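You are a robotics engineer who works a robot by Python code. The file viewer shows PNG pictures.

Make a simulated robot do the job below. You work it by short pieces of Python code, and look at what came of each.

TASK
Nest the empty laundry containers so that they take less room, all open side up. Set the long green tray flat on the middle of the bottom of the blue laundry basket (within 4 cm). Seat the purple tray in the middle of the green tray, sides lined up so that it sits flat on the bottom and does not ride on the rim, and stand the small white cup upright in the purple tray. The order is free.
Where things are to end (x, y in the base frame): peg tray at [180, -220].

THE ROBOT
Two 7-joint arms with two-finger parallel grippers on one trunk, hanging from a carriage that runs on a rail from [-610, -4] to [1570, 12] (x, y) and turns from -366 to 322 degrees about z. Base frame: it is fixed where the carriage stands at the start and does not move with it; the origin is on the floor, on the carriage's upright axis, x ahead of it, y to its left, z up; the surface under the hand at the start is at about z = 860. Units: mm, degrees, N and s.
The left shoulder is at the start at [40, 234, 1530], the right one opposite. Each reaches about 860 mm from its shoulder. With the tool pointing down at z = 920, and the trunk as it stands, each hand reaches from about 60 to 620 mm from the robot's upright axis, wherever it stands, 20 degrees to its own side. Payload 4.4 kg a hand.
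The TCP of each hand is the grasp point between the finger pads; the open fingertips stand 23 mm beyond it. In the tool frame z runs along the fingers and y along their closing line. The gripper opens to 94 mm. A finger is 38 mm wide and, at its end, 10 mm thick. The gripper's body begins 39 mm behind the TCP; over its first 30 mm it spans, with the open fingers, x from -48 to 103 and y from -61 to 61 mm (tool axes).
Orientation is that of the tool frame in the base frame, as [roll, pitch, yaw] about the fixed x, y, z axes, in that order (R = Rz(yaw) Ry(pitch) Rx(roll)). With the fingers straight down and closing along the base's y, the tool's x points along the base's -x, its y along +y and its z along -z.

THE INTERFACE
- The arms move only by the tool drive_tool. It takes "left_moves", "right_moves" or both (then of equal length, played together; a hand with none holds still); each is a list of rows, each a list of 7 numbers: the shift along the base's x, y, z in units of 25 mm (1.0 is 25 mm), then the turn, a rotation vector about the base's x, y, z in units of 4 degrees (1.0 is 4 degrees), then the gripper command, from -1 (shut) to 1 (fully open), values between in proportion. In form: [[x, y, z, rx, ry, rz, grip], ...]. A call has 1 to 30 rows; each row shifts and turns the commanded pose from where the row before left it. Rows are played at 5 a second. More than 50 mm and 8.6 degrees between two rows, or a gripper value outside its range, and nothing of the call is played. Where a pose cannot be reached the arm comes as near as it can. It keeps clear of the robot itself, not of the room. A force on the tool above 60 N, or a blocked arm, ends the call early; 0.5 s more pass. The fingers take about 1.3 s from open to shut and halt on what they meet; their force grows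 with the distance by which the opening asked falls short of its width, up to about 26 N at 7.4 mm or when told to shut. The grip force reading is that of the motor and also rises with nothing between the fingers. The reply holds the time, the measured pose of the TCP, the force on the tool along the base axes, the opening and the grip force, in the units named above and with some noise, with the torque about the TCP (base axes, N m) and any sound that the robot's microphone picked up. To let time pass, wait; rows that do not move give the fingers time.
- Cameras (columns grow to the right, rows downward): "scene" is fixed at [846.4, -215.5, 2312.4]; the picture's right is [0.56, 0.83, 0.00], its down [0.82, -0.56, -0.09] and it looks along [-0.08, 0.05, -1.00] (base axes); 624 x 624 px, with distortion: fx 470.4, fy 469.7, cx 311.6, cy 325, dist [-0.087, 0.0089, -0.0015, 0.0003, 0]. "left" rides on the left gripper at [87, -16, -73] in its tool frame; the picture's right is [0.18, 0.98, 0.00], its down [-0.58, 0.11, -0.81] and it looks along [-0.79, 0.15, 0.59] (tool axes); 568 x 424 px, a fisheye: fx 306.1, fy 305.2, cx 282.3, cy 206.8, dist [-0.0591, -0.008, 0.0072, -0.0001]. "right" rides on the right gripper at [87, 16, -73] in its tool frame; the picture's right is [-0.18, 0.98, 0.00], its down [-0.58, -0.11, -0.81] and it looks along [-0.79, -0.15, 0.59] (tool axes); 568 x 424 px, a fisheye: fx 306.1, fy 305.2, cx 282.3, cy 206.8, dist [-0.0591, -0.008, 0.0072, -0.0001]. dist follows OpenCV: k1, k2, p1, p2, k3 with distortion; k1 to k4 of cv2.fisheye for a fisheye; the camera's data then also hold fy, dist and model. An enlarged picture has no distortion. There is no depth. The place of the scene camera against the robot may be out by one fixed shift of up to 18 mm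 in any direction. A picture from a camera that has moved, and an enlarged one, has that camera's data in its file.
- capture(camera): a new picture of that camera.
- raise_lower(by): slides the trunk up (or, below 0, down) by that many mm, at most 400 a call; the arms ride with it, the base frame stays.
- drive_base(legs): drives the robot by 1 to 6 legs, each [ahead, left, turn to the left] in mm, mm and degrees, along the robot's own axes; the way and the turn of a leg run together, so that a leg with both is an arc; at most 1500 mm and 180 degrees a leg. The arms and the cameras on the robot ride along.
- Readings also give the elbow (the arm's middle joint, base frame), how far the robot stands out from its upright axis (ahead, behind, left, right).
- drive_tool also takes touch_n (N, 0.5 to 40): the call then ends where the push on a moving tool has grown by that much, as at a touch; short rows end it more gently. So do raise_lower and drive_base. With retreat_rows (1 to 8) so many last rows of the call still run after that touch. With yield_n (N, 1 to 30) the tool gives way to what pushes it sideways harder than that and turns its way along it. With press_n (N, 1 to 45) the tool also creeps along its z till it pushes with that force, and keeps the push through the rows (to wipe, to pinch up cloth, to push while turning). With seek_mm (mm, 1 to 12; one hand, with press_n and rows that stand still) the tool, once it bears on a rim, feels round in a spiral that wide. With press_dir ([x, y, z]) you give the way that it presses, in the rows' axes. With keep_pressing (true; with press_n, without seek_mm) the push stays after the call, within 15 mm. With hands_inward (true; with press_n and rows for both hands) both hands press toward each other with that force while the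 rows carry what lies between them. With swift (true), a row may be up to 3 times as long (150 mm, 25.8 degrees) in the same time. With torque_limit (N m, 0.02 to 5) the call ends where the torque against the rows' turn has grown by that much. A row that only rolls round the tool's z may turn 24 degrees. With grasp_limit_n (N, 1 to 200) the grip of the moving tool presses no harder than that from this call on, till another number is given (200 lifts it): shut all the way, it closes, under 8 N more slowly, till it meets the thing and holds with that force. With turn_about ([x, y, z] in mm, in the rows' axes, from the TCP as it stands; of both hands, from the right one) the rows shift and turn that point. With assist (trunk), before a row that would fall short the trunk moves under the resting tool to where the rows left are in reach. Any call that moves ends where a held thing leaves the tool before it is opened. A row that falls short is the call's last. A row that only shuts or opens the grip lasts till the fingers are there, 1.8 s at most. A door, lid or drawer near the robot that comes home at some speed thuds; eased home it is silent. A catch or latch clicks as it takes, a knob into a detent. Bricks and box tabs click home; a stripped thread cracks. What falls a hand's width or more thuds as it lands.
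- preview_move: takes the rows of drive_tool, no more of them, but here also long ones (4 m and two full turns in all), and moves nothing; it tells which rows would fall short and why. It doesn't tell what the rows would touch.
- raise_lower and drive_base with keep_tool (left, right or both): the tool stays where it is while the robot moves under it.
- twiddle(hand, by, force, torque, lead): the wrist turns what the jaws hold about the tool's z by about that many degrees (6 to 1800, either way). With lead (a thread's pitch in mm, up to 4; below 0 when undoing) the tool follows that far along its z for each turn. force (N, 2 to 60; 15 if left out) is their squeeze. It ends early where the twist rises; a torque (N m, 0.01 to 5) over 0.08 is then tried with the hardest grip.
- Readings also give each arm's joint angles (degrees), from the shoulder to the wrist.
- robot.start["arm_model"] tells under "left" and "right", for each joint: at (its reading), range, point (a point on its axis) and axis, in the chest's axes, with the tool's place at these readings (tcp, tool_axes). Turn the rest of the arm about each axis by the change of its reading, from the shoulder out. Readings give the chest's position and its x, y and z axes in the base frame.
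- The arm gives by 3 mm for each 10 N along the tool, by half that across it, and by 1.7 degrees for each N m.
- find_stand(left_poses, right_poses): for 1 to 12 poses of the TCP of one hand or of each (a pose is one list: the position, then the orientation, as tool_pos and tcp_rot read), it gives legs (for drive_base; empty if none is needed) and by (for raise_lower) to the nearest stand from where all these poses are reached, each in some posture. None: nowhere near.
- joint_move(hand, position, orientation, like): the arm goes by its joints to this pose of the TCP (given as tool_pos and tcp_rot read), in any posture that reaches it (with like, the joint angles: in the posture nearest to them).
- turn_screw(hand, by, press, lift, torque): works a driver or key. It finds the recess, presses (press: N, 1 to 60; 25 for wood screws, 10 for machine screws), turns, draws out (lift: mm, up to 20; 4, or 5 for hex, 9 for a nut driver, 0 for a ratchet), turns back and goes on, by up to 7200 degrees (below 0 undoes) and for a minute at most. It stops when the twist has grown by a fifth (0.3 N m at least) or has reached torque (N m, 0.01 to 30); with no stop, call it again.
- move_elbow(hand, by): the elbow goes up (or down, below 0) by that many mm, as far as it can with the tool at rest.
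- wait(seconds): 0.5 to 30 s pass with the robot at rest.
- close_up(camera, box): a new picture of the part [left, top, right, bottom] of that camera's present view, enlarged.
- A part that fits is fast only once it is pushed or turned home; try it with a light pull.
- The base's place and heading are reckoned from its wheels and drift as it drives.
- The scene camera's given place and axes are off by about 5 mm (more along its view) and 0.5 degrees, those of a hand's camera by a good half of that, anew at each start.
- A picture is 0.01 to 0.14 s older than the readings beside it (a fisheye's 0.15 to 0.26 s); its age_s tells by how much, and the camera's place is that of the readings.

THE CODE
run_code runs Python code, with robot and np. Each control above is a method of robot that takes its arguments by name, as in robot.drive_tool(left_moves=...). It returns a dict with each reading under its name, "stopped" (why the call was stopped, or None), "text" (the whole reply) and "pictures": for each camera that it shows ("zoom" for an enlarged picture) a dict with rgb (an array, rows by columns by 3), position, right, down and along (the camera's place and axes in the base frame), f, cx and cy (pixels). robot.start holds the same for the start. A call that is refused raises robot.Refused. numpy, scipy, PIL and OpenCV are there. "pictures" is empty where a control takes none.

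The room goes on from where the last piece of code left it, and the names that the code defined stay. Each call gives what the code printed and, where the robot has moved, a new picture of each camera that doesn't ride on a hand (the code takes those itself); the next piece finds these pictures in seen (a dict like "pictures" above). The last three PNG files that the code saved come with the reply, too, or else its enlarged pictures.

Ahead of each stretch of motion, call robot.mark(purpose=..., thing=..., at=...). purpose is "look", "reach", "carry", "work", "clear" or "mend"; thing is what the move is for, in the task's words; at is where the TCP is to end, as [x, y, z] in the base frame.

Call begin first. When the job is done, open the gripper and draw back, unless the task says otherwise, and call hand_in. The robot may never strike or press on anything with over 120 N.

Request:
begin()

```text
The code runs in /workdir/runs/start0.
clock: 0.0
left_tool_pos: [443.8, 62.9, 1124.9]
left_tcp_rot: [-179.9, 0.0, 180.0]
left_ft_force: [-1.0, -0.6, -0.6]
left_wrist_torque: [-0.03, 0.0, 0.0]
left_finger_gap: 93.8
left_gripper_force: 0.0
left_joint angles: [25.0, 10.6, -42.3, 99.4, 25.7, -110.1, 46.6]
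left_elbow: [216.7, 282.8, 1200.3]
right_tool_pos: [274.7, -260.1, 1149.1]
right_tcp_rot: [-180.0, 0.0, -180.0]
right_ft_force: [-1.0, 0.8, 0.2]
right_wrist_torque: [0.0, -0.04, 0.01]
right_finger_gap: 94.0
right_gripper_force: 0.2
right_joint angles: [-11.1, 28.8, -12.1, 135.9, 27.6, -114.7, 31.4]
right_elbow: [6.7, -408.4, 1197.9]
trunk travel left (down, up): [-667.0, 103.0]
robot x, y, heading: [-2.5, -1.5, -0.1]
stands out: [499.0, 94.0, 355.0, 483.0]
chest position: [0.0, 0.2, 1530.6]
chest axes: [[1.0, 0.0, 0.0], [0.0, 1.0, 0.0], [0.0, 0.0, 1.0]]
at 0 s; pictures: scene
```

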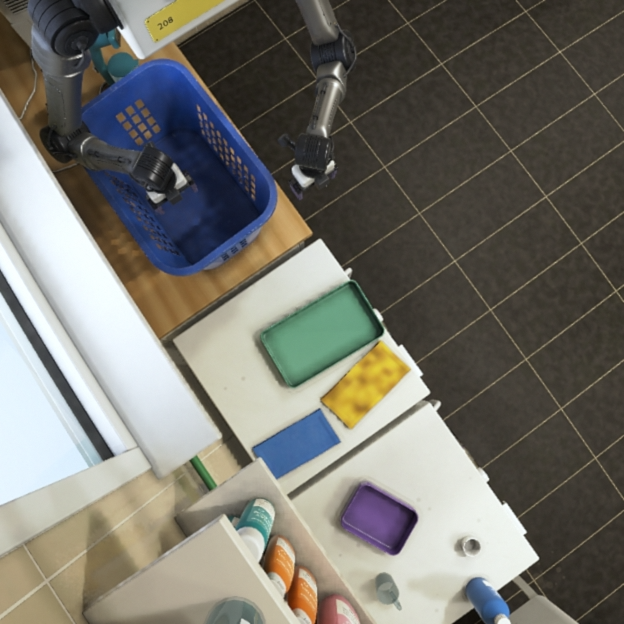

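```python
import numpy as np, cv2
from PIL import Image
print(robot.start.keys())
print(robot.start['text'] if 'text' in robot.start else '')
p=robot.start['pictures']['scene']
print({k:v for k,v in p.items() if k!='rgb'})
z1=robot.close_up(camera='scene',box=[60,40,300,290])
z2=robot.close_up(camera='scene',box=[240,260,440,460])
z3=robot.close_up(camera='scene',box=[320,440,520,624])
for z in (z1,z2,z3):
    print(z['text']); print({k:(v if k!='rgb' else v.shape) for k,v in z['pictures']['zoom'].items()})
```

```text
dict_keys(['stopped', 'text', 'clock', 'left_tool_pos', 'left_tcp_rot', 'left_ft_force', 'left_wrist_torque', 'left_finger_gap', 'left_gripper_force', 'left_joint angles', 'left_elbow', 'right_tool_pos', 'right_tcp_rot', 'right_ft_force', 'right_wrist_torque', 'right_finger_gap', 'right_gripper_force', 'right_joint angles', 'right_elbow', 'trunk travel left (down, up)', 'robot x, y, heading', 'stands out', 'chest position', 'chest axes', 'pictures', 'arm_model'])
clock: 0.0
left_tool_pos: [443.8, 62.9, 1124.9]
left_tcp_rot: [-179.9, 0.0, 180.0]
left_ft_force: [-1.0, -0.6, -0.6]
left_wrist_torque: [-0.03, 0.0, 0.0]
left_finger_gap: 93.8
left_gripper_force: 0.0
left_joint angles: [25.0, 10.6, -42.3, 99.4, 25.7, -110.1, 46.6]
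left_elbow: [216.7, 282.8, 1200.3]
right_tool_pos: [274.7, -260.1, 1149.1]
right_tcp_rot: [-180.0, 0.0, -180.0]
right_ft_force: [-1.0, 0.8, 0.2]
right_wrist_torque: [0.0, -0.04, 0.01]
right_finger_gap: 94.0
right_gripper_force: 0.2
right_joint angles: [-11.1, 28.8, -12.1, 135.9, 27.6, -114.7, 31.4]
right_elbow: [6.7, -408.4, 1197.9]
trunk travel left (down, up): [-667.0, 103.0]
robot x, y, heading: [-2.5, -1.5, -0.1]
stands out: [499.0, 94.0, 355.0, 483.0]
chest position: [0.0, 0.2, 1530.6]
chest axes: [[1.0, 0.0, 0.0], [0.0, 1.0, 0.0], [0.0, 0.0, 1.0]]
{'position': array([ 846.4, -215.5, 2312.4]), 'right': array([0.5646, 0.8254, 0.    ]), 'down': array([ 0.8219, -0.5622, -0.0915]), 'along': array([-0.0755,  0.0516, -0.9958]), 'f': 470.4, 'cx': 311.6, 'cy': 325.0, 'fy': 469.7, 'dist': array([-0.087 ,  0.0089, -0.0015,  0.0003,  0.    ]), 'model': 'radial', 'age_s': 0.09}
2.33 times; it has an f, cx and cy of its own
{'position': array([ 846.4, -215.5, 2312.4]), 'right': array([0.5646, 0.8254, 0.    ]), 'down': array([ 0.8219, -0.5622, -0.0915]), 'along': array([-0.0755,  0.0516, -0.9958]), 'f': 1098.3, 'cx': 637.3, 'cy': 705.6, 'age_s': 0.09, 'rgb': (624, 624, 3)}
3.08 times; it has an f, cx and cy of its own
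{'position': array([ 846.4, -215.5, 2312.4]), 'right': array([0.5646, 0.8254, 0.    ]), 'down': array([ 0.8219, -0.5622, -0.0915]), 'along': array([-0.0755,  0.0516, -0.9958]), 'f': 1447.0, 'cx': 222.9, 'cy': 201.4, 'age_s': 0.09, 'rgb': (624, 624, 3)}
2.94 times; it has an f, cx and cy of its own
{'position': array([ 846.4, -215.5, 2312.4]), 'right': array([0.5646, 0.8254, 0.    ]), 'down': array([ 0.8219, -0.5622, -0.0915]), 'along': array([-0.0755,  0.0516, -0.9958]), 'f': 1382.1, 'cx': -24.9, 'cy': -325.4, 'age_s': 0.09, 'rgb': (624, 624, 3)}
at 0 s; pictures: 002_zoom.png, 003_zoom.png, 004_zoom.png
```

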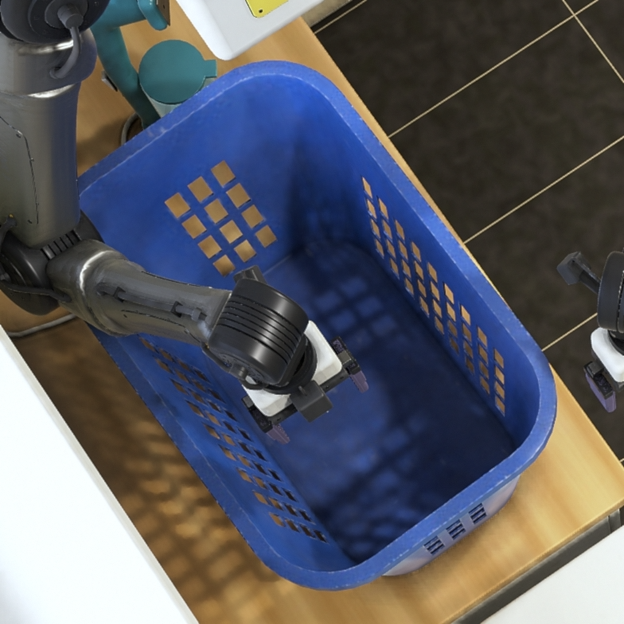

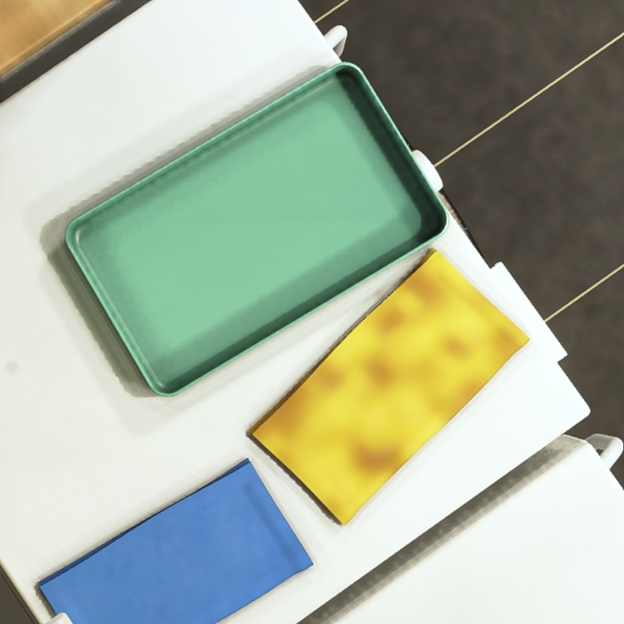

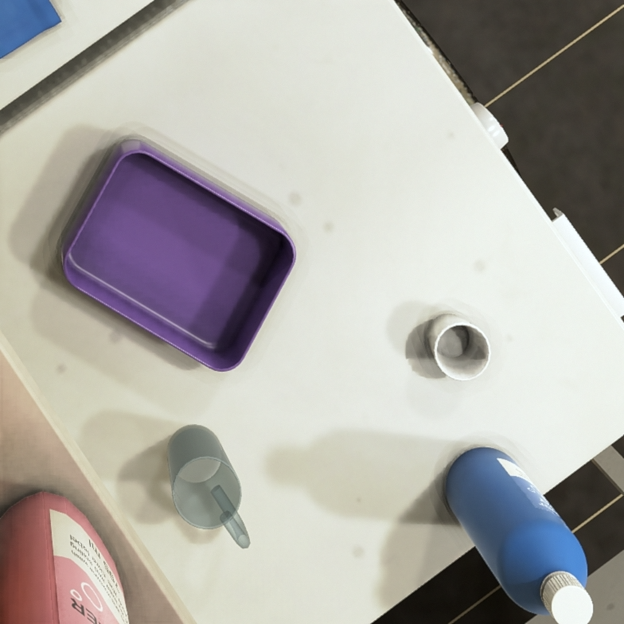

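```python
from scipy.spatial.transform import Rotation as Rot
def ray(p,u,v):
    fx=p['f']; fy=p.get('fy',fx)
    K=np.array([[fx,0,p['cx']],[0,fy,p['cy']],[0,0,1.]])
    pt=np.array([[[u,v]]],float)
    if 'dist' in p and p.get('model')=='radial':
        xy=cv2.undistortPoints(pt,K,np.array(p['dist']))[0,0]
    elif 'dist' in p:
        xy=cv2.fisheye.undistortPoints(pt,K,np.array(p['dist']).reshape(4,1))[0,0]
    else:
        xy=np.array([(u-p['cx'])/fx,(v-p['cy'])/fy])
    d=xy[0]*np.array(p['right'])+xy[1]*np.array(p['down'])+np.array(p['along'])
    return np.array(p['position'],float),d/np.linalg.norm(d)
def bp(p,u,v,z):
    o,d=ray(p,u,v); return o+d*(z-o[2])/d[2]
def proj(p,P):
    P=np.atleast_2d(np.array(P,float))-np.array(p['position'])
    c=np.stack([P@np.array(p['right']),P@np.array(p['down']),P@np.array(p['along'])],1)
    fx=p['f']; fy=p.get('fy',fx)
    K=np.array([[fx,0,p['cx']],[0,fy,p['cy']],[0,0,1.]])
    if 'dist' in p and p.get('model')=='radial':
        return cv2.projectPoints(c,np.zeros(3),np.zeros(3),K,np.array(p['dist']))[0][:,0]
    if 'dist' in p:
        return cv2.fisheye.projectPoints(c.reshape(-1,1,3),np.zeros(3),np.zeros(3),K,np.array(p['dist']).reshape(4,1))[0][:,0]
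    return np.stack([fx*c[:,0]/c[:,2]+p['cx'],fy*c[:,1]/c[:,2]+p['cy']],1)
def tri(obs):
    A=np.zeros((3,3));b=np.zeros(3);rs=[]
    for p,u,v in obs:
        o,d=ray(p,u,v);M=np.eye(3)-np.outer(d,d);A+=M;b+=M@o;rs.append((o,M))
    X=np.linalg.solve(A,b)
    return X,[round(float(np.linalg.norm(M@(X-o))),1) for o,M in rs]
def save(p,name,s=1):
    im=Image.fromarray(np.asarray(p['rgb'] if isinstance(p,dict) else p).astype(np.uint8))
    if s!=1: im=im.resize((int(im.width*s),int(im.height*s)),Image.LANCZOS)
    im.save(name)
np.set_printoptions(precision=1,suppress=True,linewidth=160)
S0=p
Z1,Z2,Z3=[z['pictures']['zoom'] for z in (z1,z2,z3)]
for nm,P,pts,z in [('green',Z2,[(62,232),(352,56),(453,226),(160,403)],900),('purple',Z3,[(128,141),(303,243),(232,380),(55,272)],920),('cup',Z3,[(461,351)],930),('basket',Z1,[(285,45),(578,390),(320,610),(60,190)],1090),('bottle',Z3,[(480,485)],860),('jug',Z3,[(197,452)],860)]:
    print(nm,[bp(P,u,v,z)[:2] for u,v in pts])
L0=robot.capture(camera='left')['pictures']['left']
R0=robot.capture(camera='right')['pictures']['right']
save(L0,'L0.png',1.6);save(R0,'R0.png',1.6);save(S0,'S0.png',1.8)
print({k:v for k,v in R0.items() if k!='rgb'})
print(robot.start['arm_model'])
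```

```text
green [array([ 675.3, -289.2]), array([692.2,  44.7]), array([886.4,  29.9]), array([ 866.7, -303.2])]
purple [array([1204.9, -279. ]), array([1380.6, -193.7]), array([1446. , -324.9]), array([1266.5, -408.7])]
cup [array([1544.2, -127. ])]
basket [array([-129.4,  -53.1]), array([415. ,  -2.9]), array([ 462.6, -386.2]), array([-126.2, -367.3])]
bottle [array([1694.3, -183. ])]
jug [array([1508.5, -398.7])]
{'position': array([ 187.7, -244.7, 1221.2]), 'right': array([ 0.2,  1. , -0. ]), 'down': array([ 0.6, -0.1,  0.8]), 'along': array([ 0.8, -0.1, -0.6]), 'f': 306.1, 'cx': 282.3, 'cy': 206.8, 'fy': 305.2, 'dist': array([-0.1, -0. ,  0. , -0. ]), 'model': 'fisheye', 'age_s': 0.171}
{'left': {'at': [24.95, 10.64, -42.32, 99.44, 25.73, -110.06, 46.65], 'range': [[-66.0, 170.0], [-23.0, 147.0], [-147.0, 147.0], [2.0, 144.0], [-164.0, 164.0], [-115.0, 115.0], [-172.0, 172.0]], 'point': [[40.0, 161.4, 0.0], [40.0, 234.4, 0.0], [86.6, 255.1, -100.1], [217.9, 282.8, -327.5], [301.6, 214.0, -318.2], [444.3, 62.8, -242.4], [444.3, 62.8, -297.4]], 'axis': [[0.0, -1.0, 0.0], [0.9067, 0.0, 0.4219], [-0.4146, -0.1846, 0.8911], [-0.5529, -0.7267, -0.4078], [-0.6451, 0.683, -0.3426], [-0.727, -0.6866, 0.0001], [0.0003, -0.0002, 1.0]], 'slides': [False, False, False, False, False, False, False], 'tcp': [444.3, 62.8, -404.4], 'tool_axes': [[-1.0, -0.0001, 0.0003], [-0.0001, 1.0, 0.0002], [-0.0003, 0.0002, -1.0]]}, 'right': {'at': [-11.1, 28.76, -12.11, 135.95, 27.63, -114.74, 31.44], 'range': [[-66.0, 170.0], [-23.0, 147.0], [-147.0, 147.0], [2.0, 144.0], [-164.0, 164.0], [-115.0, 115.0], [-172.0, 172.0]], 'point': [[40.0, -161.4, 0.0], [40.0, -234.3, 0.0], [21.0, -288.4, -96.6], [6.2, -408.8, -331.1], [104.4, -365.8, -312.7], [275.9, -260.9, -220.1], [275.9, -260.9, -275.1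]], 'axis': [[0.0, -1.0, 0.0], [-0.9813, 0.0, 0.1925], [-0.1687, -0.4811, -0.8603], [0.2965, -0.8571, 0.4212], [0.7749, 0.4737, 0.4185], [0.5216, -0.8532, 0.0], [0.0, 0.0, -1.0]], 'slides': [False, False, False, False, False, False, False], 'tcp': [275.9, -260.9, -382.1], 'tool_axes': [[-1.0, 0.0, 0.0], [0.0, 1.0, 0.0], [0.0, 0.0, -1.0]]}}
at 0 s; pictures: L0.png, R0.png, S0.png
```

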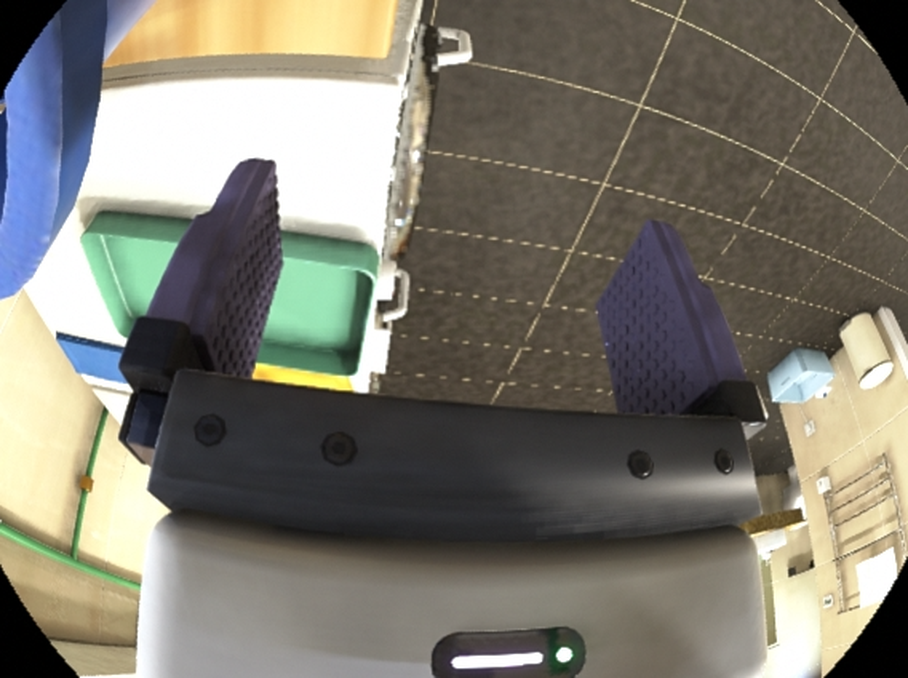

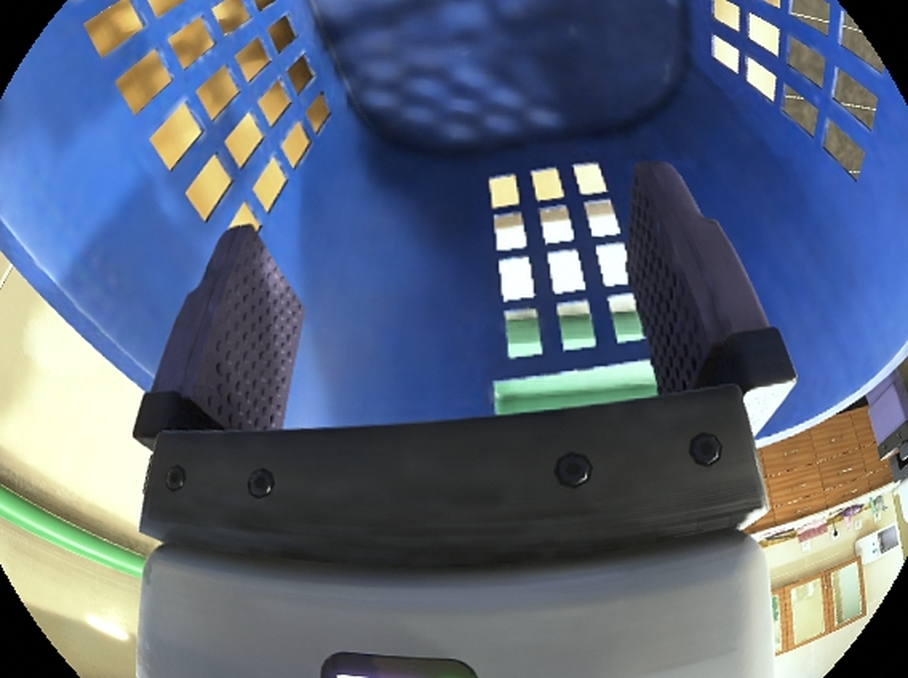

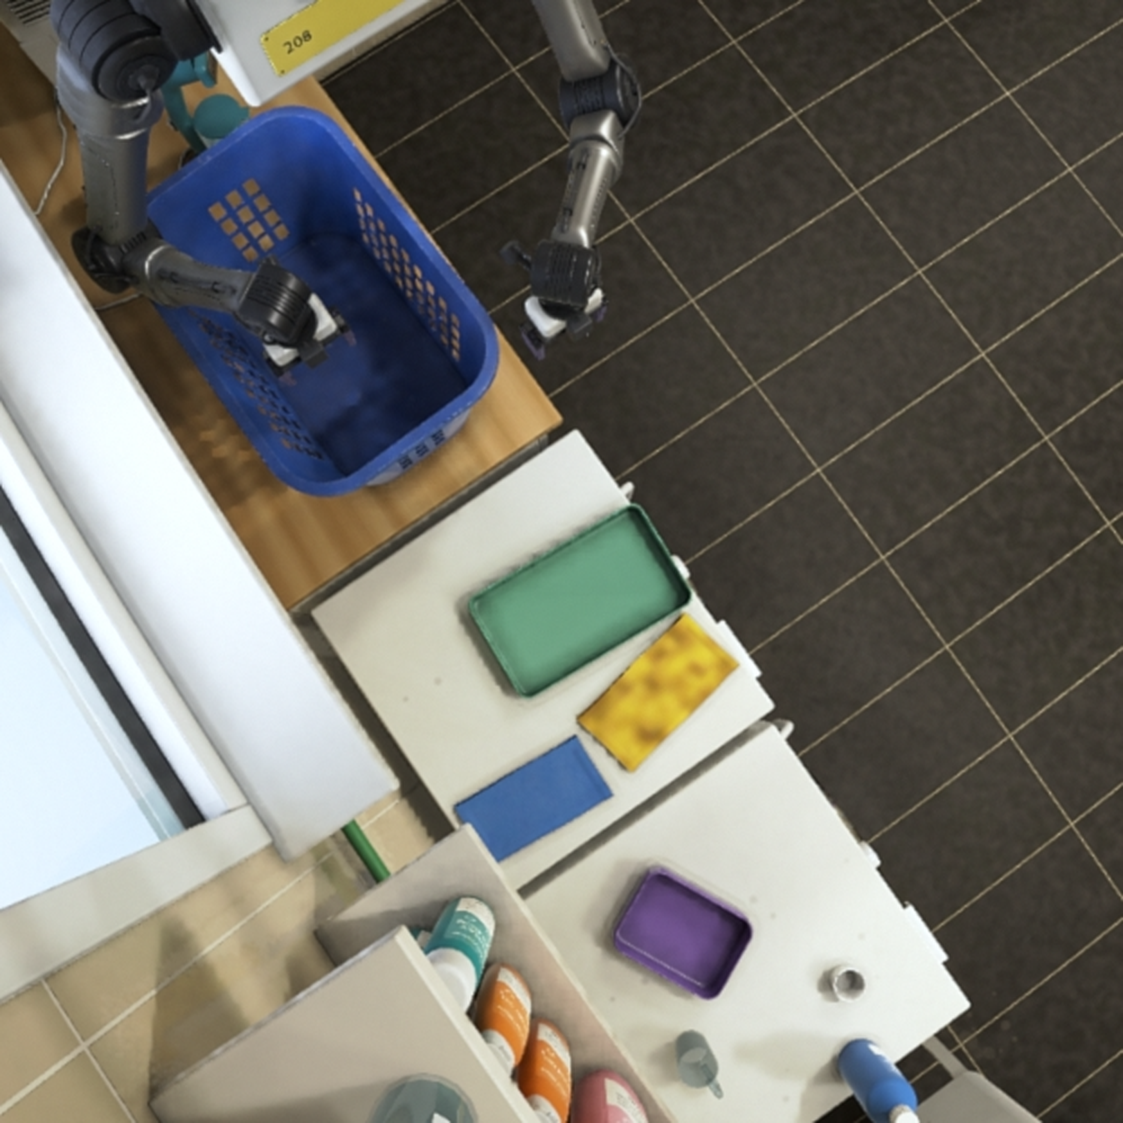

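```python
np.set_printoptions(precision=3,suppress=True,linewidth=160)
ZL=robot.close_up(camera='left',box=[30,100,270,270])['pictures']['zoom']
ZB=robot.close_up(camera='scene',box=[170,170,290,290])['pictures']['zoom']
ZG=robot.close_up(camera='scene',box=[255,268,390,403])['pictures']['zoom']
for z in (ZL,ZB,ZG): print({k:(v if k!='rgb' else v.shape) for k,v in z.items()})
for nm,(u,v) in dict(washer_back=(313,612),washer_fr=(578,430),washer_fr2=(773,708),dry_fr=(775,727),dry_fr2=(969,1003),wood_fr=(562,422),wood_back=(288,610)).items():
    print(nm,bp(S0,u/1.8,v/1.8,860))
```

```text
{'position': array([ 357.9,   48. , 1198.7]), 'right': array([-0.183,  0.983, -0.001]), 'down': array([0.581, 0.109, 0.807]), 'along': array([ 0.793,  0.147, -0.591]), 'f': 458.5, 'cx': 586.2, 'cy': 338.9, 'age_s': 0.23, 'rgb': (568, 568, 3)}
{'position': array([ 846.4, -215.5, 2312.4]), 'right': array([0.565, 0.825, 0.   ]), 'down': array([ 0.822, -0.562, -0.091]), 'along': array([-0.075,  0.052, -0.996]), 'f': 2391.3, 'cx': 732.9, 'cy': 801.9, 'age_s': 0.09, 'rgb': (624, 624, 3)}
{'position': array([ 846.4, -215.5, 2312.4]), 'right': array([0.565, 0.825, 0.   ]), 'down': array([ 0.822, -0.562, -0.091]), 'along': array([-0.075,  0.052, -0.996]), 'f': 2161.3, 'cx': 261.4, 'cy': 262.9, 'age_s': 0.09, 'rgb': (624, 624, 3)}
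washer_back [ 532.946 -521.1    860.   ]
washer_fr [527.338  39.094 860.   ]
washer_fr2 [1116.404   39.882  860.   ]
dry_fr [1144.846   24.012  860.   ]
dry_fr2 [1730.495   30.159  860.   ]
wood_fr [499.542  24.06  860.   ]
wood_back [ 505.246 -555.644  860.   ]
at 0 s; pictures: 007_zoom.png, 008_zoom.png, 009_zoom.png
```

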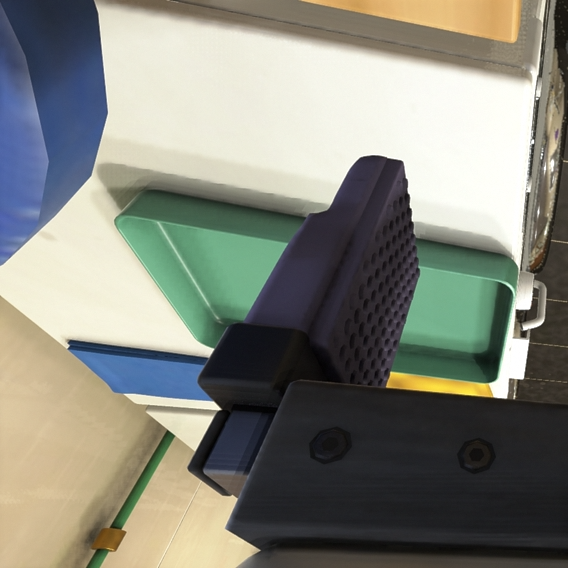

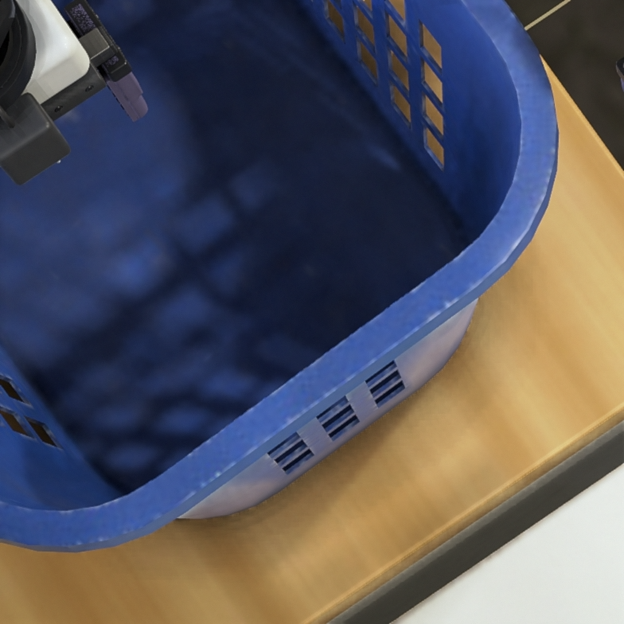

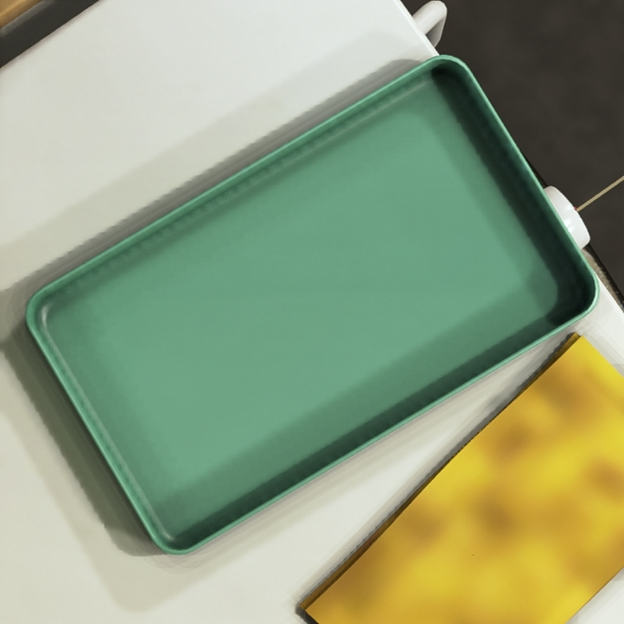

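```python
np.set_printoptions(precision=1,suppress=True,linewidth=160)
print(tri([(ZL,115,221),(ZG,28,310)]))
print(tri([(ZL,512,283),(ZG,452,56)]))
print(tri([(ZL,494,381),(ZG,598,295)]))
print('blue cloth',tri([(ZL,68,346),(Z2,38,583)]))
print('wood corner',tri([(ZL,517,41),(S0,562/1.8,422/1.8)]))
save(ZL,'a.png',2)
save(R0['rgb'][0:280,150:568],'b.png',3)
ZB2=robot.close_up(camera='scene',box=[150,90,270,210])['pictures']['zoom']
save(ZB2,'c.png',1.6)
```

```text
(array([ 676. , -288.4,  895.4]), [2.9, 2.9])
(array([695.6,  39. , 890.1]), [2.3, 2.3])
(array([881.1,  26.5, 893.4]), [2.5, 2.5])
blue cloth (array([ 942.4, -504.8,  865.2]), [3.2, 3.2])
wood corner (array([497. ,  25.7, 849.4]), [0.1, 0.1])
at 0 s; pictures: a.png, b.png, c.png
```

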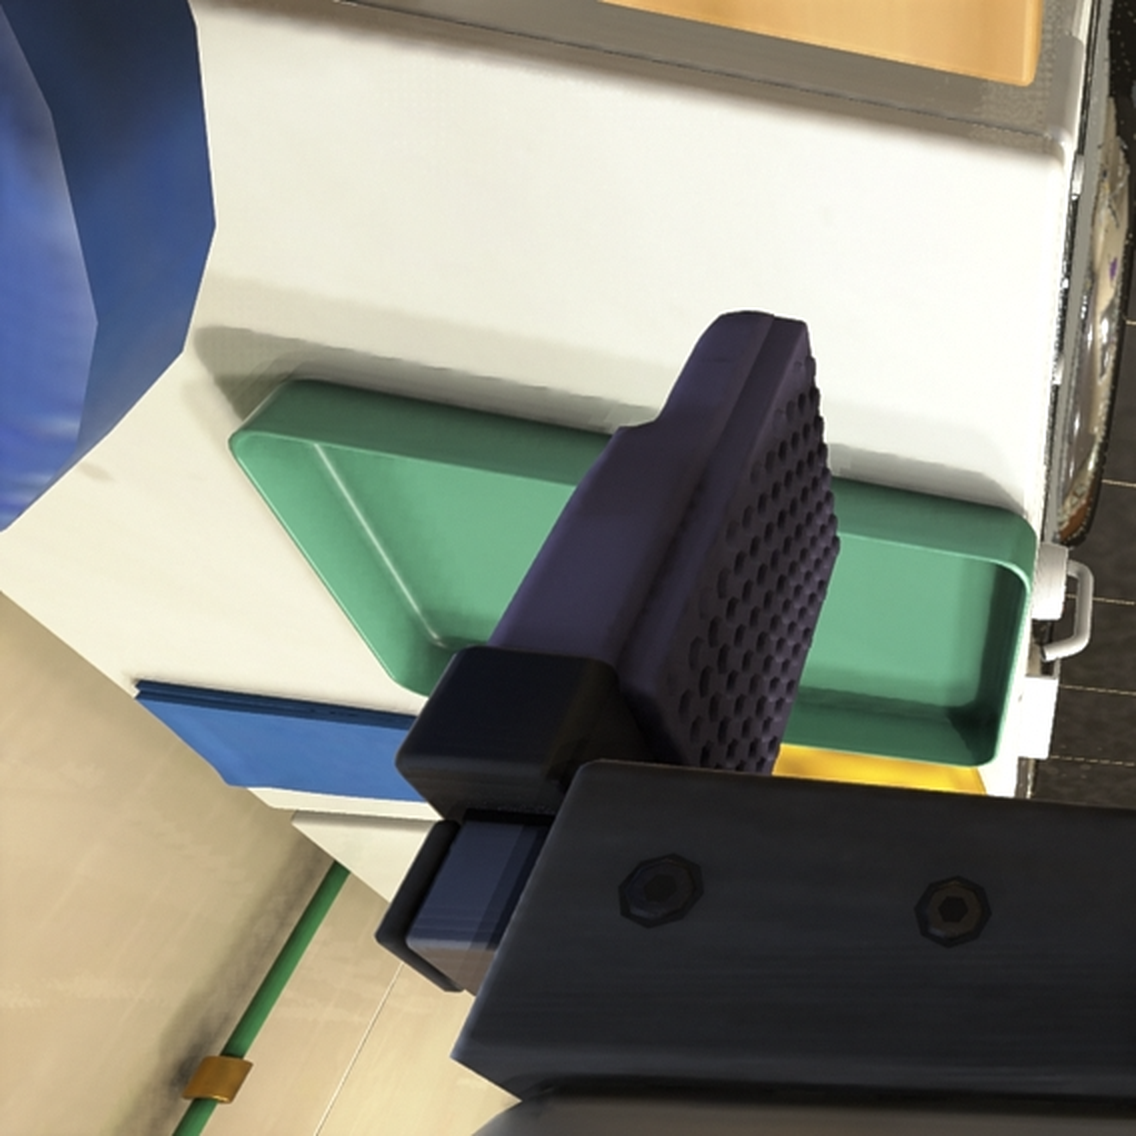

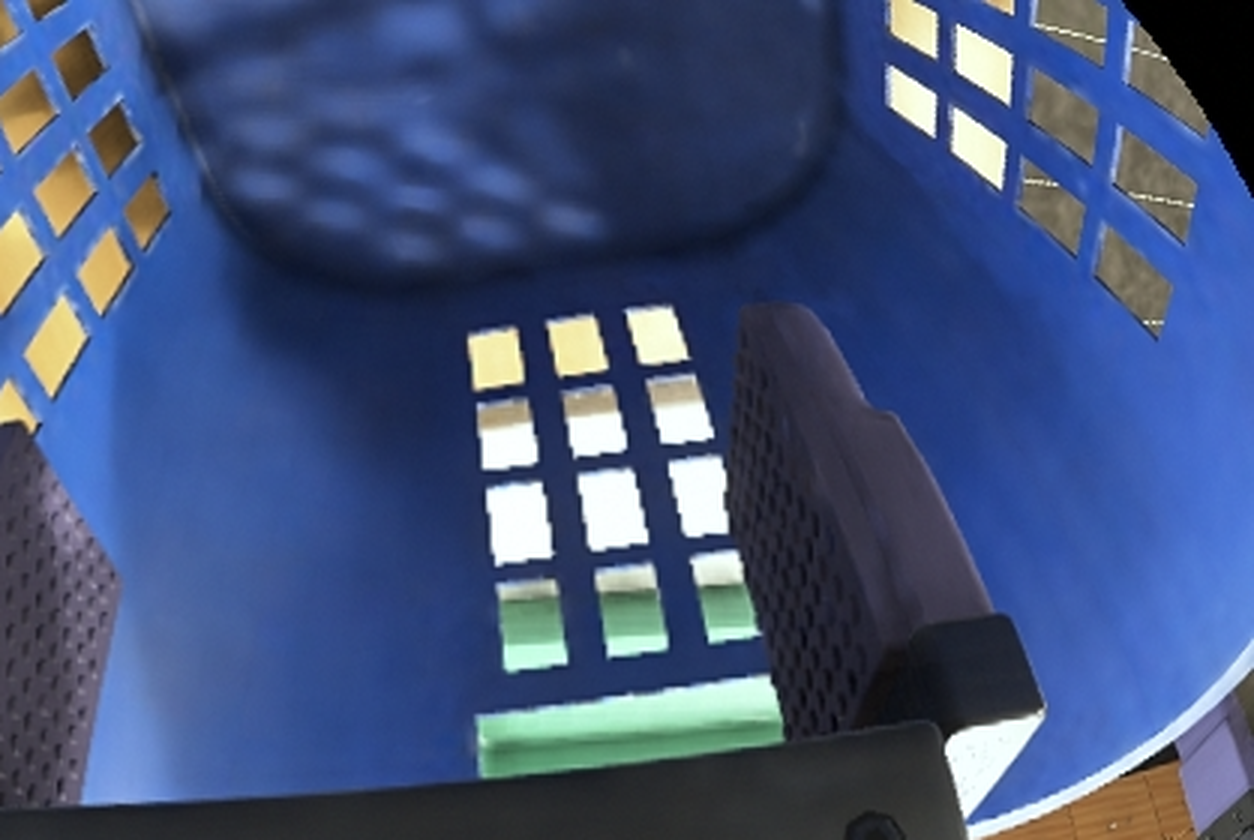

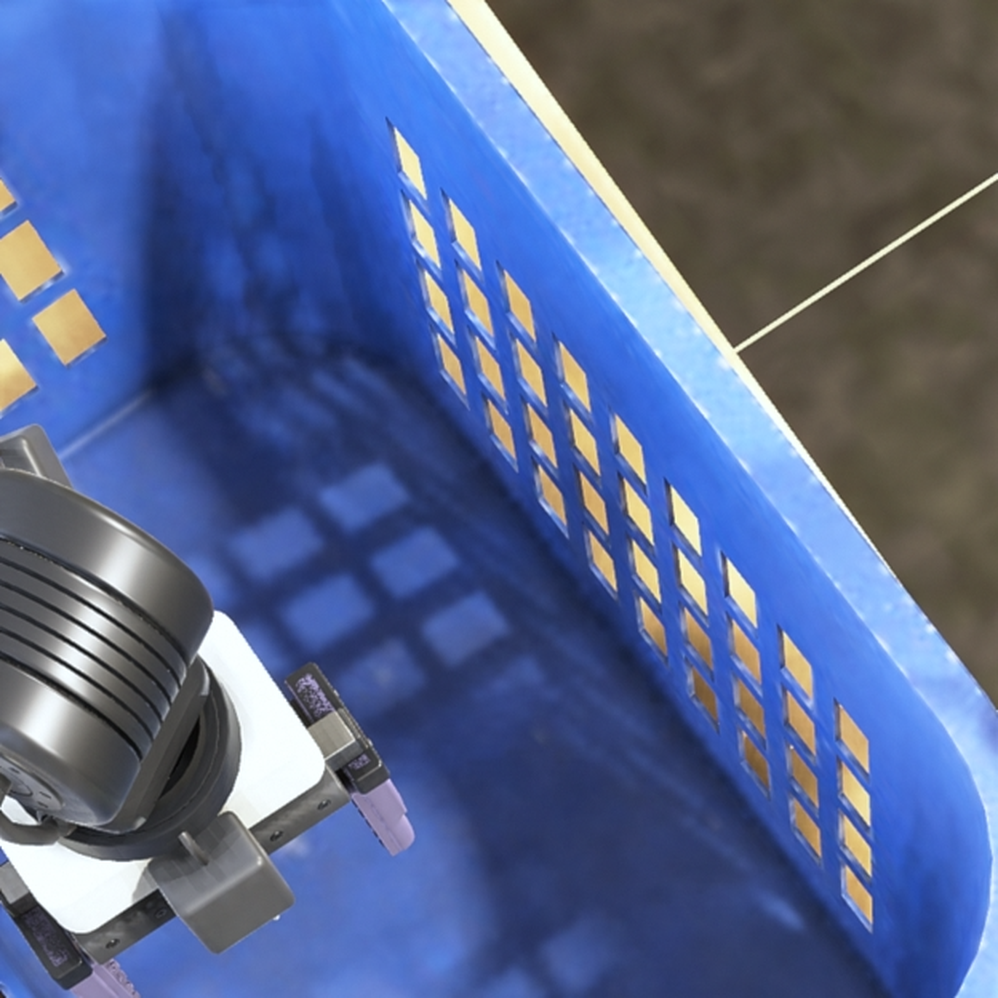

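```python
def rb(u,v): return (R0,150+(u+.5)/3-.5,(v+.5)/3-.5)
def zc(u,v): return (ZB2,u/1.6,v/1.6)
print(tri([rb(1158,338),zc(868,735)]))
print(tri([rb(1172,283),zc(836,700)]))
print(tri([rb(1096,283),zc(869,778)]))
print(tri([rb(885,108),zc(872,930)]))
print(tri([rb(887,65),zc(843,897)]))
print(tri([rb(934,137),zc(871,895)]))
# end-wall holes
print(tri([rb(468,332),(ZB,285,477)]))
print(tri([rb(676,306),(ZB,404,385)]))
print(tri([rb(505,672),(ZB,268,454)]))
def rrect(cx,cy,a,b,r,yaw,z,n=8):
    pts=[]
    for k,(sx,sy) in enumerate([(1,1),(-1,1),(-1,-1),(1,-1)]):
        for t in np.linspace(0,np.pi/2,n):
            ang=k*np.pi/2+t
            pts.append([sx*(a-r)+r*np.cos(ang),sy*(b-r)+r*np.sin(ang)])
    pts=np.array(pts); out=[]
    for i in range(len(pts)):
        q0,q1=pts[i],pts[(i+1)%len(pts)]
        m=max(1,int(np.linalg.norm(q1-q0)/8))
        for s in np.arange(m)/m: out.append(q0+(q1-q0)*s)
    out=np.array(out); c,s=np.cos(np.radians(yaw)),np.sin(np.radians(yaw))
    return np.c_[out@np.array([[c,s],[-s,c]])+[cx,cy],np.full(len(out),z)]
def overlay(p,curves,name,s=1.6):
    im=cv2.resize(np.ascontiguousarray(p['rgb']),None,fx=s,fy=s,interpolation=cv2.INTER_CUBIC)
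    cols=[(255,0,0),(255,255,0),(0,255,255),(255,0,255),(0,255,0),(255,128,0)]
    for i,C in enumerate(curves):
        C=np.atleast_2d(C)
        ok=((C-p['position'])@p['along'])>10
        if not ok.any(): continue
        for u,v in proj(p,C[ok]):
            if abs(u)<3000 and abs(v)<3000: cv2.circle(im,(int(round((u+.5)*s-.5)),int(round((v+.5)*s-.5))),1,cols[i%6],-1)
    Image.fromarray(im).save(name)
from scipy.optimize import least_squares
def sd(q,cx,cy,a,b,r,yaw):
    c,s=np.cos(np.radians(yaw)),np.sin(np.radians(yaw))
    d=np.atleast_2d(q)[:,:2]-[cx,cy]; x=np.abs(d@[c,s])-(a-r); y=np.abs(d@[-s,c])-(b-r)
    return np.hypot(np.maximum(x,0),np.maximum(y,0))+np.minimum(np.maximum(x,y),0)-r
# inner rim edge points
inner=[(ZB,u,v) for u,v in [(30,509),(95,506),(130,493),(200,443),(300,372),(400,298),(470,245),(505,200),(520,140),(512,85),(490,45)]]+[zc(u,v) for u,v in [(400,25),(550,220),(700,415),(850,610)]]+[(Z1,u,v) for u,v in [(100,180),(160,135),(230,87),(270,74),(310,85),(160,390),(230,490),(280,555)]]
for z in (1060,1080,1100,1120):
    Q=np.array([bp(*o,z) for o in inner])
    r=least_squares(lambda x:sd(Q,*x),[170,-210,270,180,70,0])
    print(z,r.x,np.abs(r.fun).max())
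```

```text
(array([ 317.9,  -46.8, 1052.4]), [0.5, 0.5])
(array([ 299.2,  -48. , 1050.6]), [1.7, 1.7])
(array([ 319.6,  -52. , 1022.9]), [0.2, 0.2])
(array([319.6, -70.2, 893.5]), [1.5, 1.5])
(array([300.4, -70.7, 891.4]), [0.0, 0.0])
(array([318.6, -64.7, 924.7]), [0.0, 0.0])
(array([ 423.3, -256. ,  892.3]), [2.0, 2.0])
(array([ 418. , -164.5,  895.5]), [1.2, 1.2])
(array([ 454.2, -253.7, 1048.7]), [3.4, 3.4])
1060 [ 144.8 -220.1  285.1  184.9   84.1    2.6] 2.4459635008195164
1080 [ 156.  -220.   280.6  182.    82.8    2.6] 2.4069034822561832
1100 [ 167.2 -219.9  276.   179.    81.4    2.6] 2.3678432204596334
1120 [ 178.4 -219.8  271.4  176.1   80.1    2.6] 2.328782877099542
at 0 s; pictures: none, as the robot has not moved
```

```python
def tri_yz(obs):
    A=np.zeros((2,2));b=np.zeros(2)
    for p,u,v in obs:
        o,d=ray(p,u,v);o=o[1:];d=d[1:]/np.linalg.norm(d[1:]);M=np.eye(2)-np.outer(d,d);A+=M;b+=M@o
    return np.linalg.solve(A,b)
print('pipe',tri_yz([(S0,366/1.8,852/1.8),(L0,40/1.6,545/1.6)]),tri_yz([(S0,366/1.8,852/1.8),(R0,70/1.6,537/1.6)]))
def bpy(p,u,v,y):
    o,d=ray(p,u,v); return o+d*(y-o[1])/d[1]
for wy in (-560,-590,-620):
    out=[]
    for nm,a,b in [('sill',(290,860),(400,780)),('shelf1',(318,930),(470,825)),('shelf2',(152,1108),(403,928))]:
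        A=bpy(S0,a[0]/1.8,a[1]/1.8,wy); B=bp(S0,b[0]/1.8,b[1]/1.8,A[2]); print(wy,nm,A,B)
# gripper rail in tool frame
def Rm(rpy): return Rot.from_euler('xyz',rpy,degrees=True).as_matrix()
tp=np.array(robot.start['right_tool_pos']);Rt=Rm(robot.start['right_tcp_rot'])
for u,v in [(153,432),(738,384),(137,400),(793,375),(780,328),(250,226),(640,163)]:
    for zt in (-39,-30,23):
        print((u,v),zt,Rt.T@(bp(R0,u/1.6,v/1.6,tp[2]-zt)-tp),end=' | ')
    print()
ZH=robot.close_up(camera='scene',box=[255,100,365,210])['pictures']['zoom']
ZP=robot.close_up(camera='scene',box=[328,467,432,571])['pictures']['zoom']
ZC=robot.close_up(camera='scene',box=[420,495,524,599])['pictures']['zoom']
```

```text
pipe [-564.1 1200.8] [-562.8 1205.2]
-560 sill [ 857.6 -560.  1438.5] [ 852.9 -419.6 1438.5]
-560 shelf1 [ 929.2 -560.  1476.4] [ 927.3 -378.2 1476.4]
-560 shelf2 [ 928.  -560.  1822.1] [ 921.  -375.8 1822.1]
-590 sill [ 858.6 -590.  1362.4] [ 853.5 -437.3 1362.4]
-590 shelf1 [ 936.4 -590.  1403.6] [ 934.3 -392.4 1403.6]
-590 shelf2 [ 935.1 -590.  1779.4] [ 927.5 -389.8 1779.4]
-620 sill [ 859.6 -620.  1286.3] [ 854.1 -455.1 1286.3]
-620 shelf1 [ 943.6 -620.  1330.8] [ 941.4 -406.6 1330.8]
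-620 shelf2 [ 942.2 -620.  1736.7] [ 934.  -403.8 1736.7]
(153, 432) -39 [ 18.9 -61.2 -39. ] | (153, 432) -30 [  0.4 -82.  -30. ] | (153, 432) 23 [-108.7 -204.5   23. ] | 
(738, 384) -39 [ 19.9  49.9 -39. ] | (738, 384) -30 [  1.7  59.3 -30. ] | (738, 384) 23 [-105.7  114.5   23. ] | 
(137, 400) -39 [ 32.2 -53.3 -39. ] | (137, 400) -30 [ 17.4 -72.  -30. ] | (137, 400) 23 [ -70.3 -182.1   23. ] | 
(793, 375) -39 [ 19.5  62.  -39. ] | (793, 375) -30 [  1.2  74.6 -30. ] | (793, 375) 23 [-106.9  149.2   23. ] | 
(780, 328) -39 [ 35.   52.1 -39. ] | (780, 328) -30 [ 20.9  62.1 -30. ] | (780, 328) 23 [-62.4 120.9  23. ] | 
(250, 226) -39 [ 62.8  -8.6 -39. ] | (250, 226) -30 [ 56.2 -15.1 -30. ] | (250, 226) 23 [ 17.4 -53.6  23. ] | 
(640, 163) -39 [ 63.3  27.  -39. ] | (640, 163) -30 [ 56.8  30.2 -30. ] | (640, 163) 23 [18.9 48.8 23. ] |
at 0 s; pictures: 011_zoom.png, 012_zoom.png, 013_zoom.png
```

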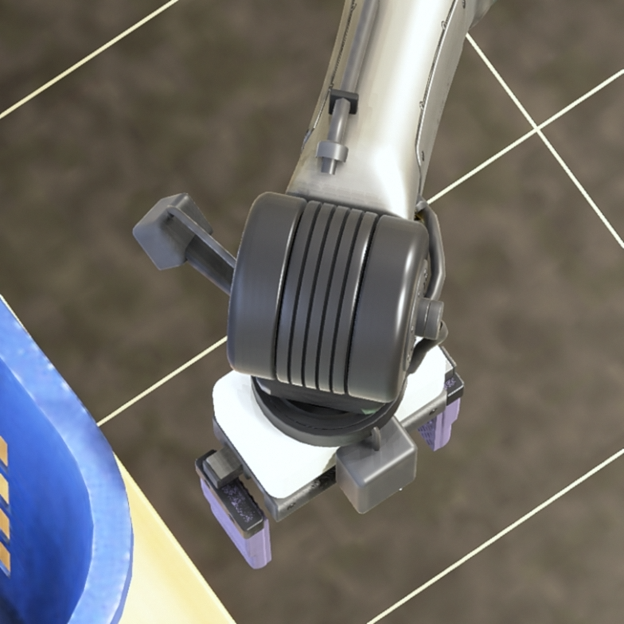

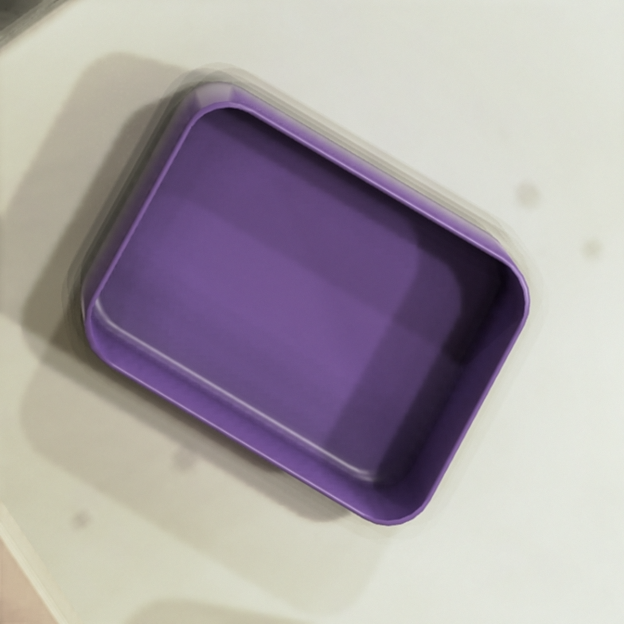

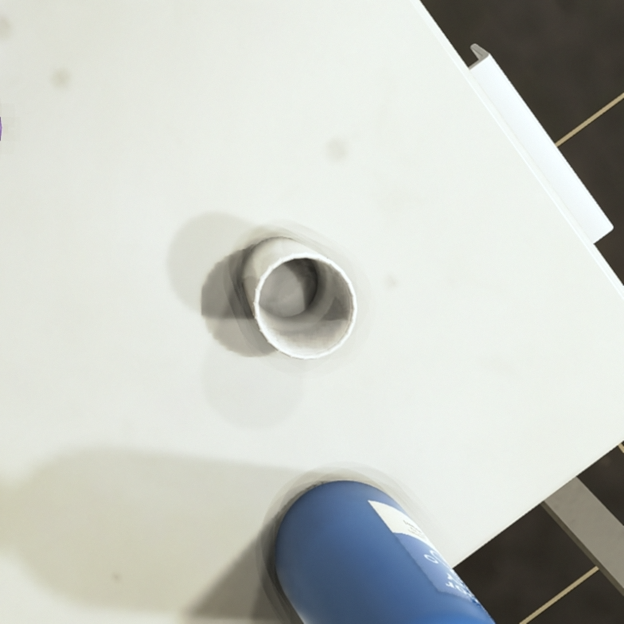

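```python
W1=robot.close_up(camera='scene',box=[0,400,300,624])['pictures']['zoom']
W2=robot.close_up(camera='left',box=[0,190,130,420])['pictures']['zoom']
W3=robot.close_up(camera='scene',box=[0,0,200,220])['pictures']['zoom']
save(W1,'a.png',1.6);save(W2,'b.png',1.6);save(W3,'c.png',1.6)
r=robot.preview_move(right_moves=[[2,4,3,0,0,0,1]],left_moves=[[-6,6,3,0,0,0,1]])
print(r)
```

```text
{'stopped': None, 'text': 'every row is in reach', 'every row is in reach': '', 'pictures': {}}
at 0 s; pictures: scene, a.png, b.png, c.png
```

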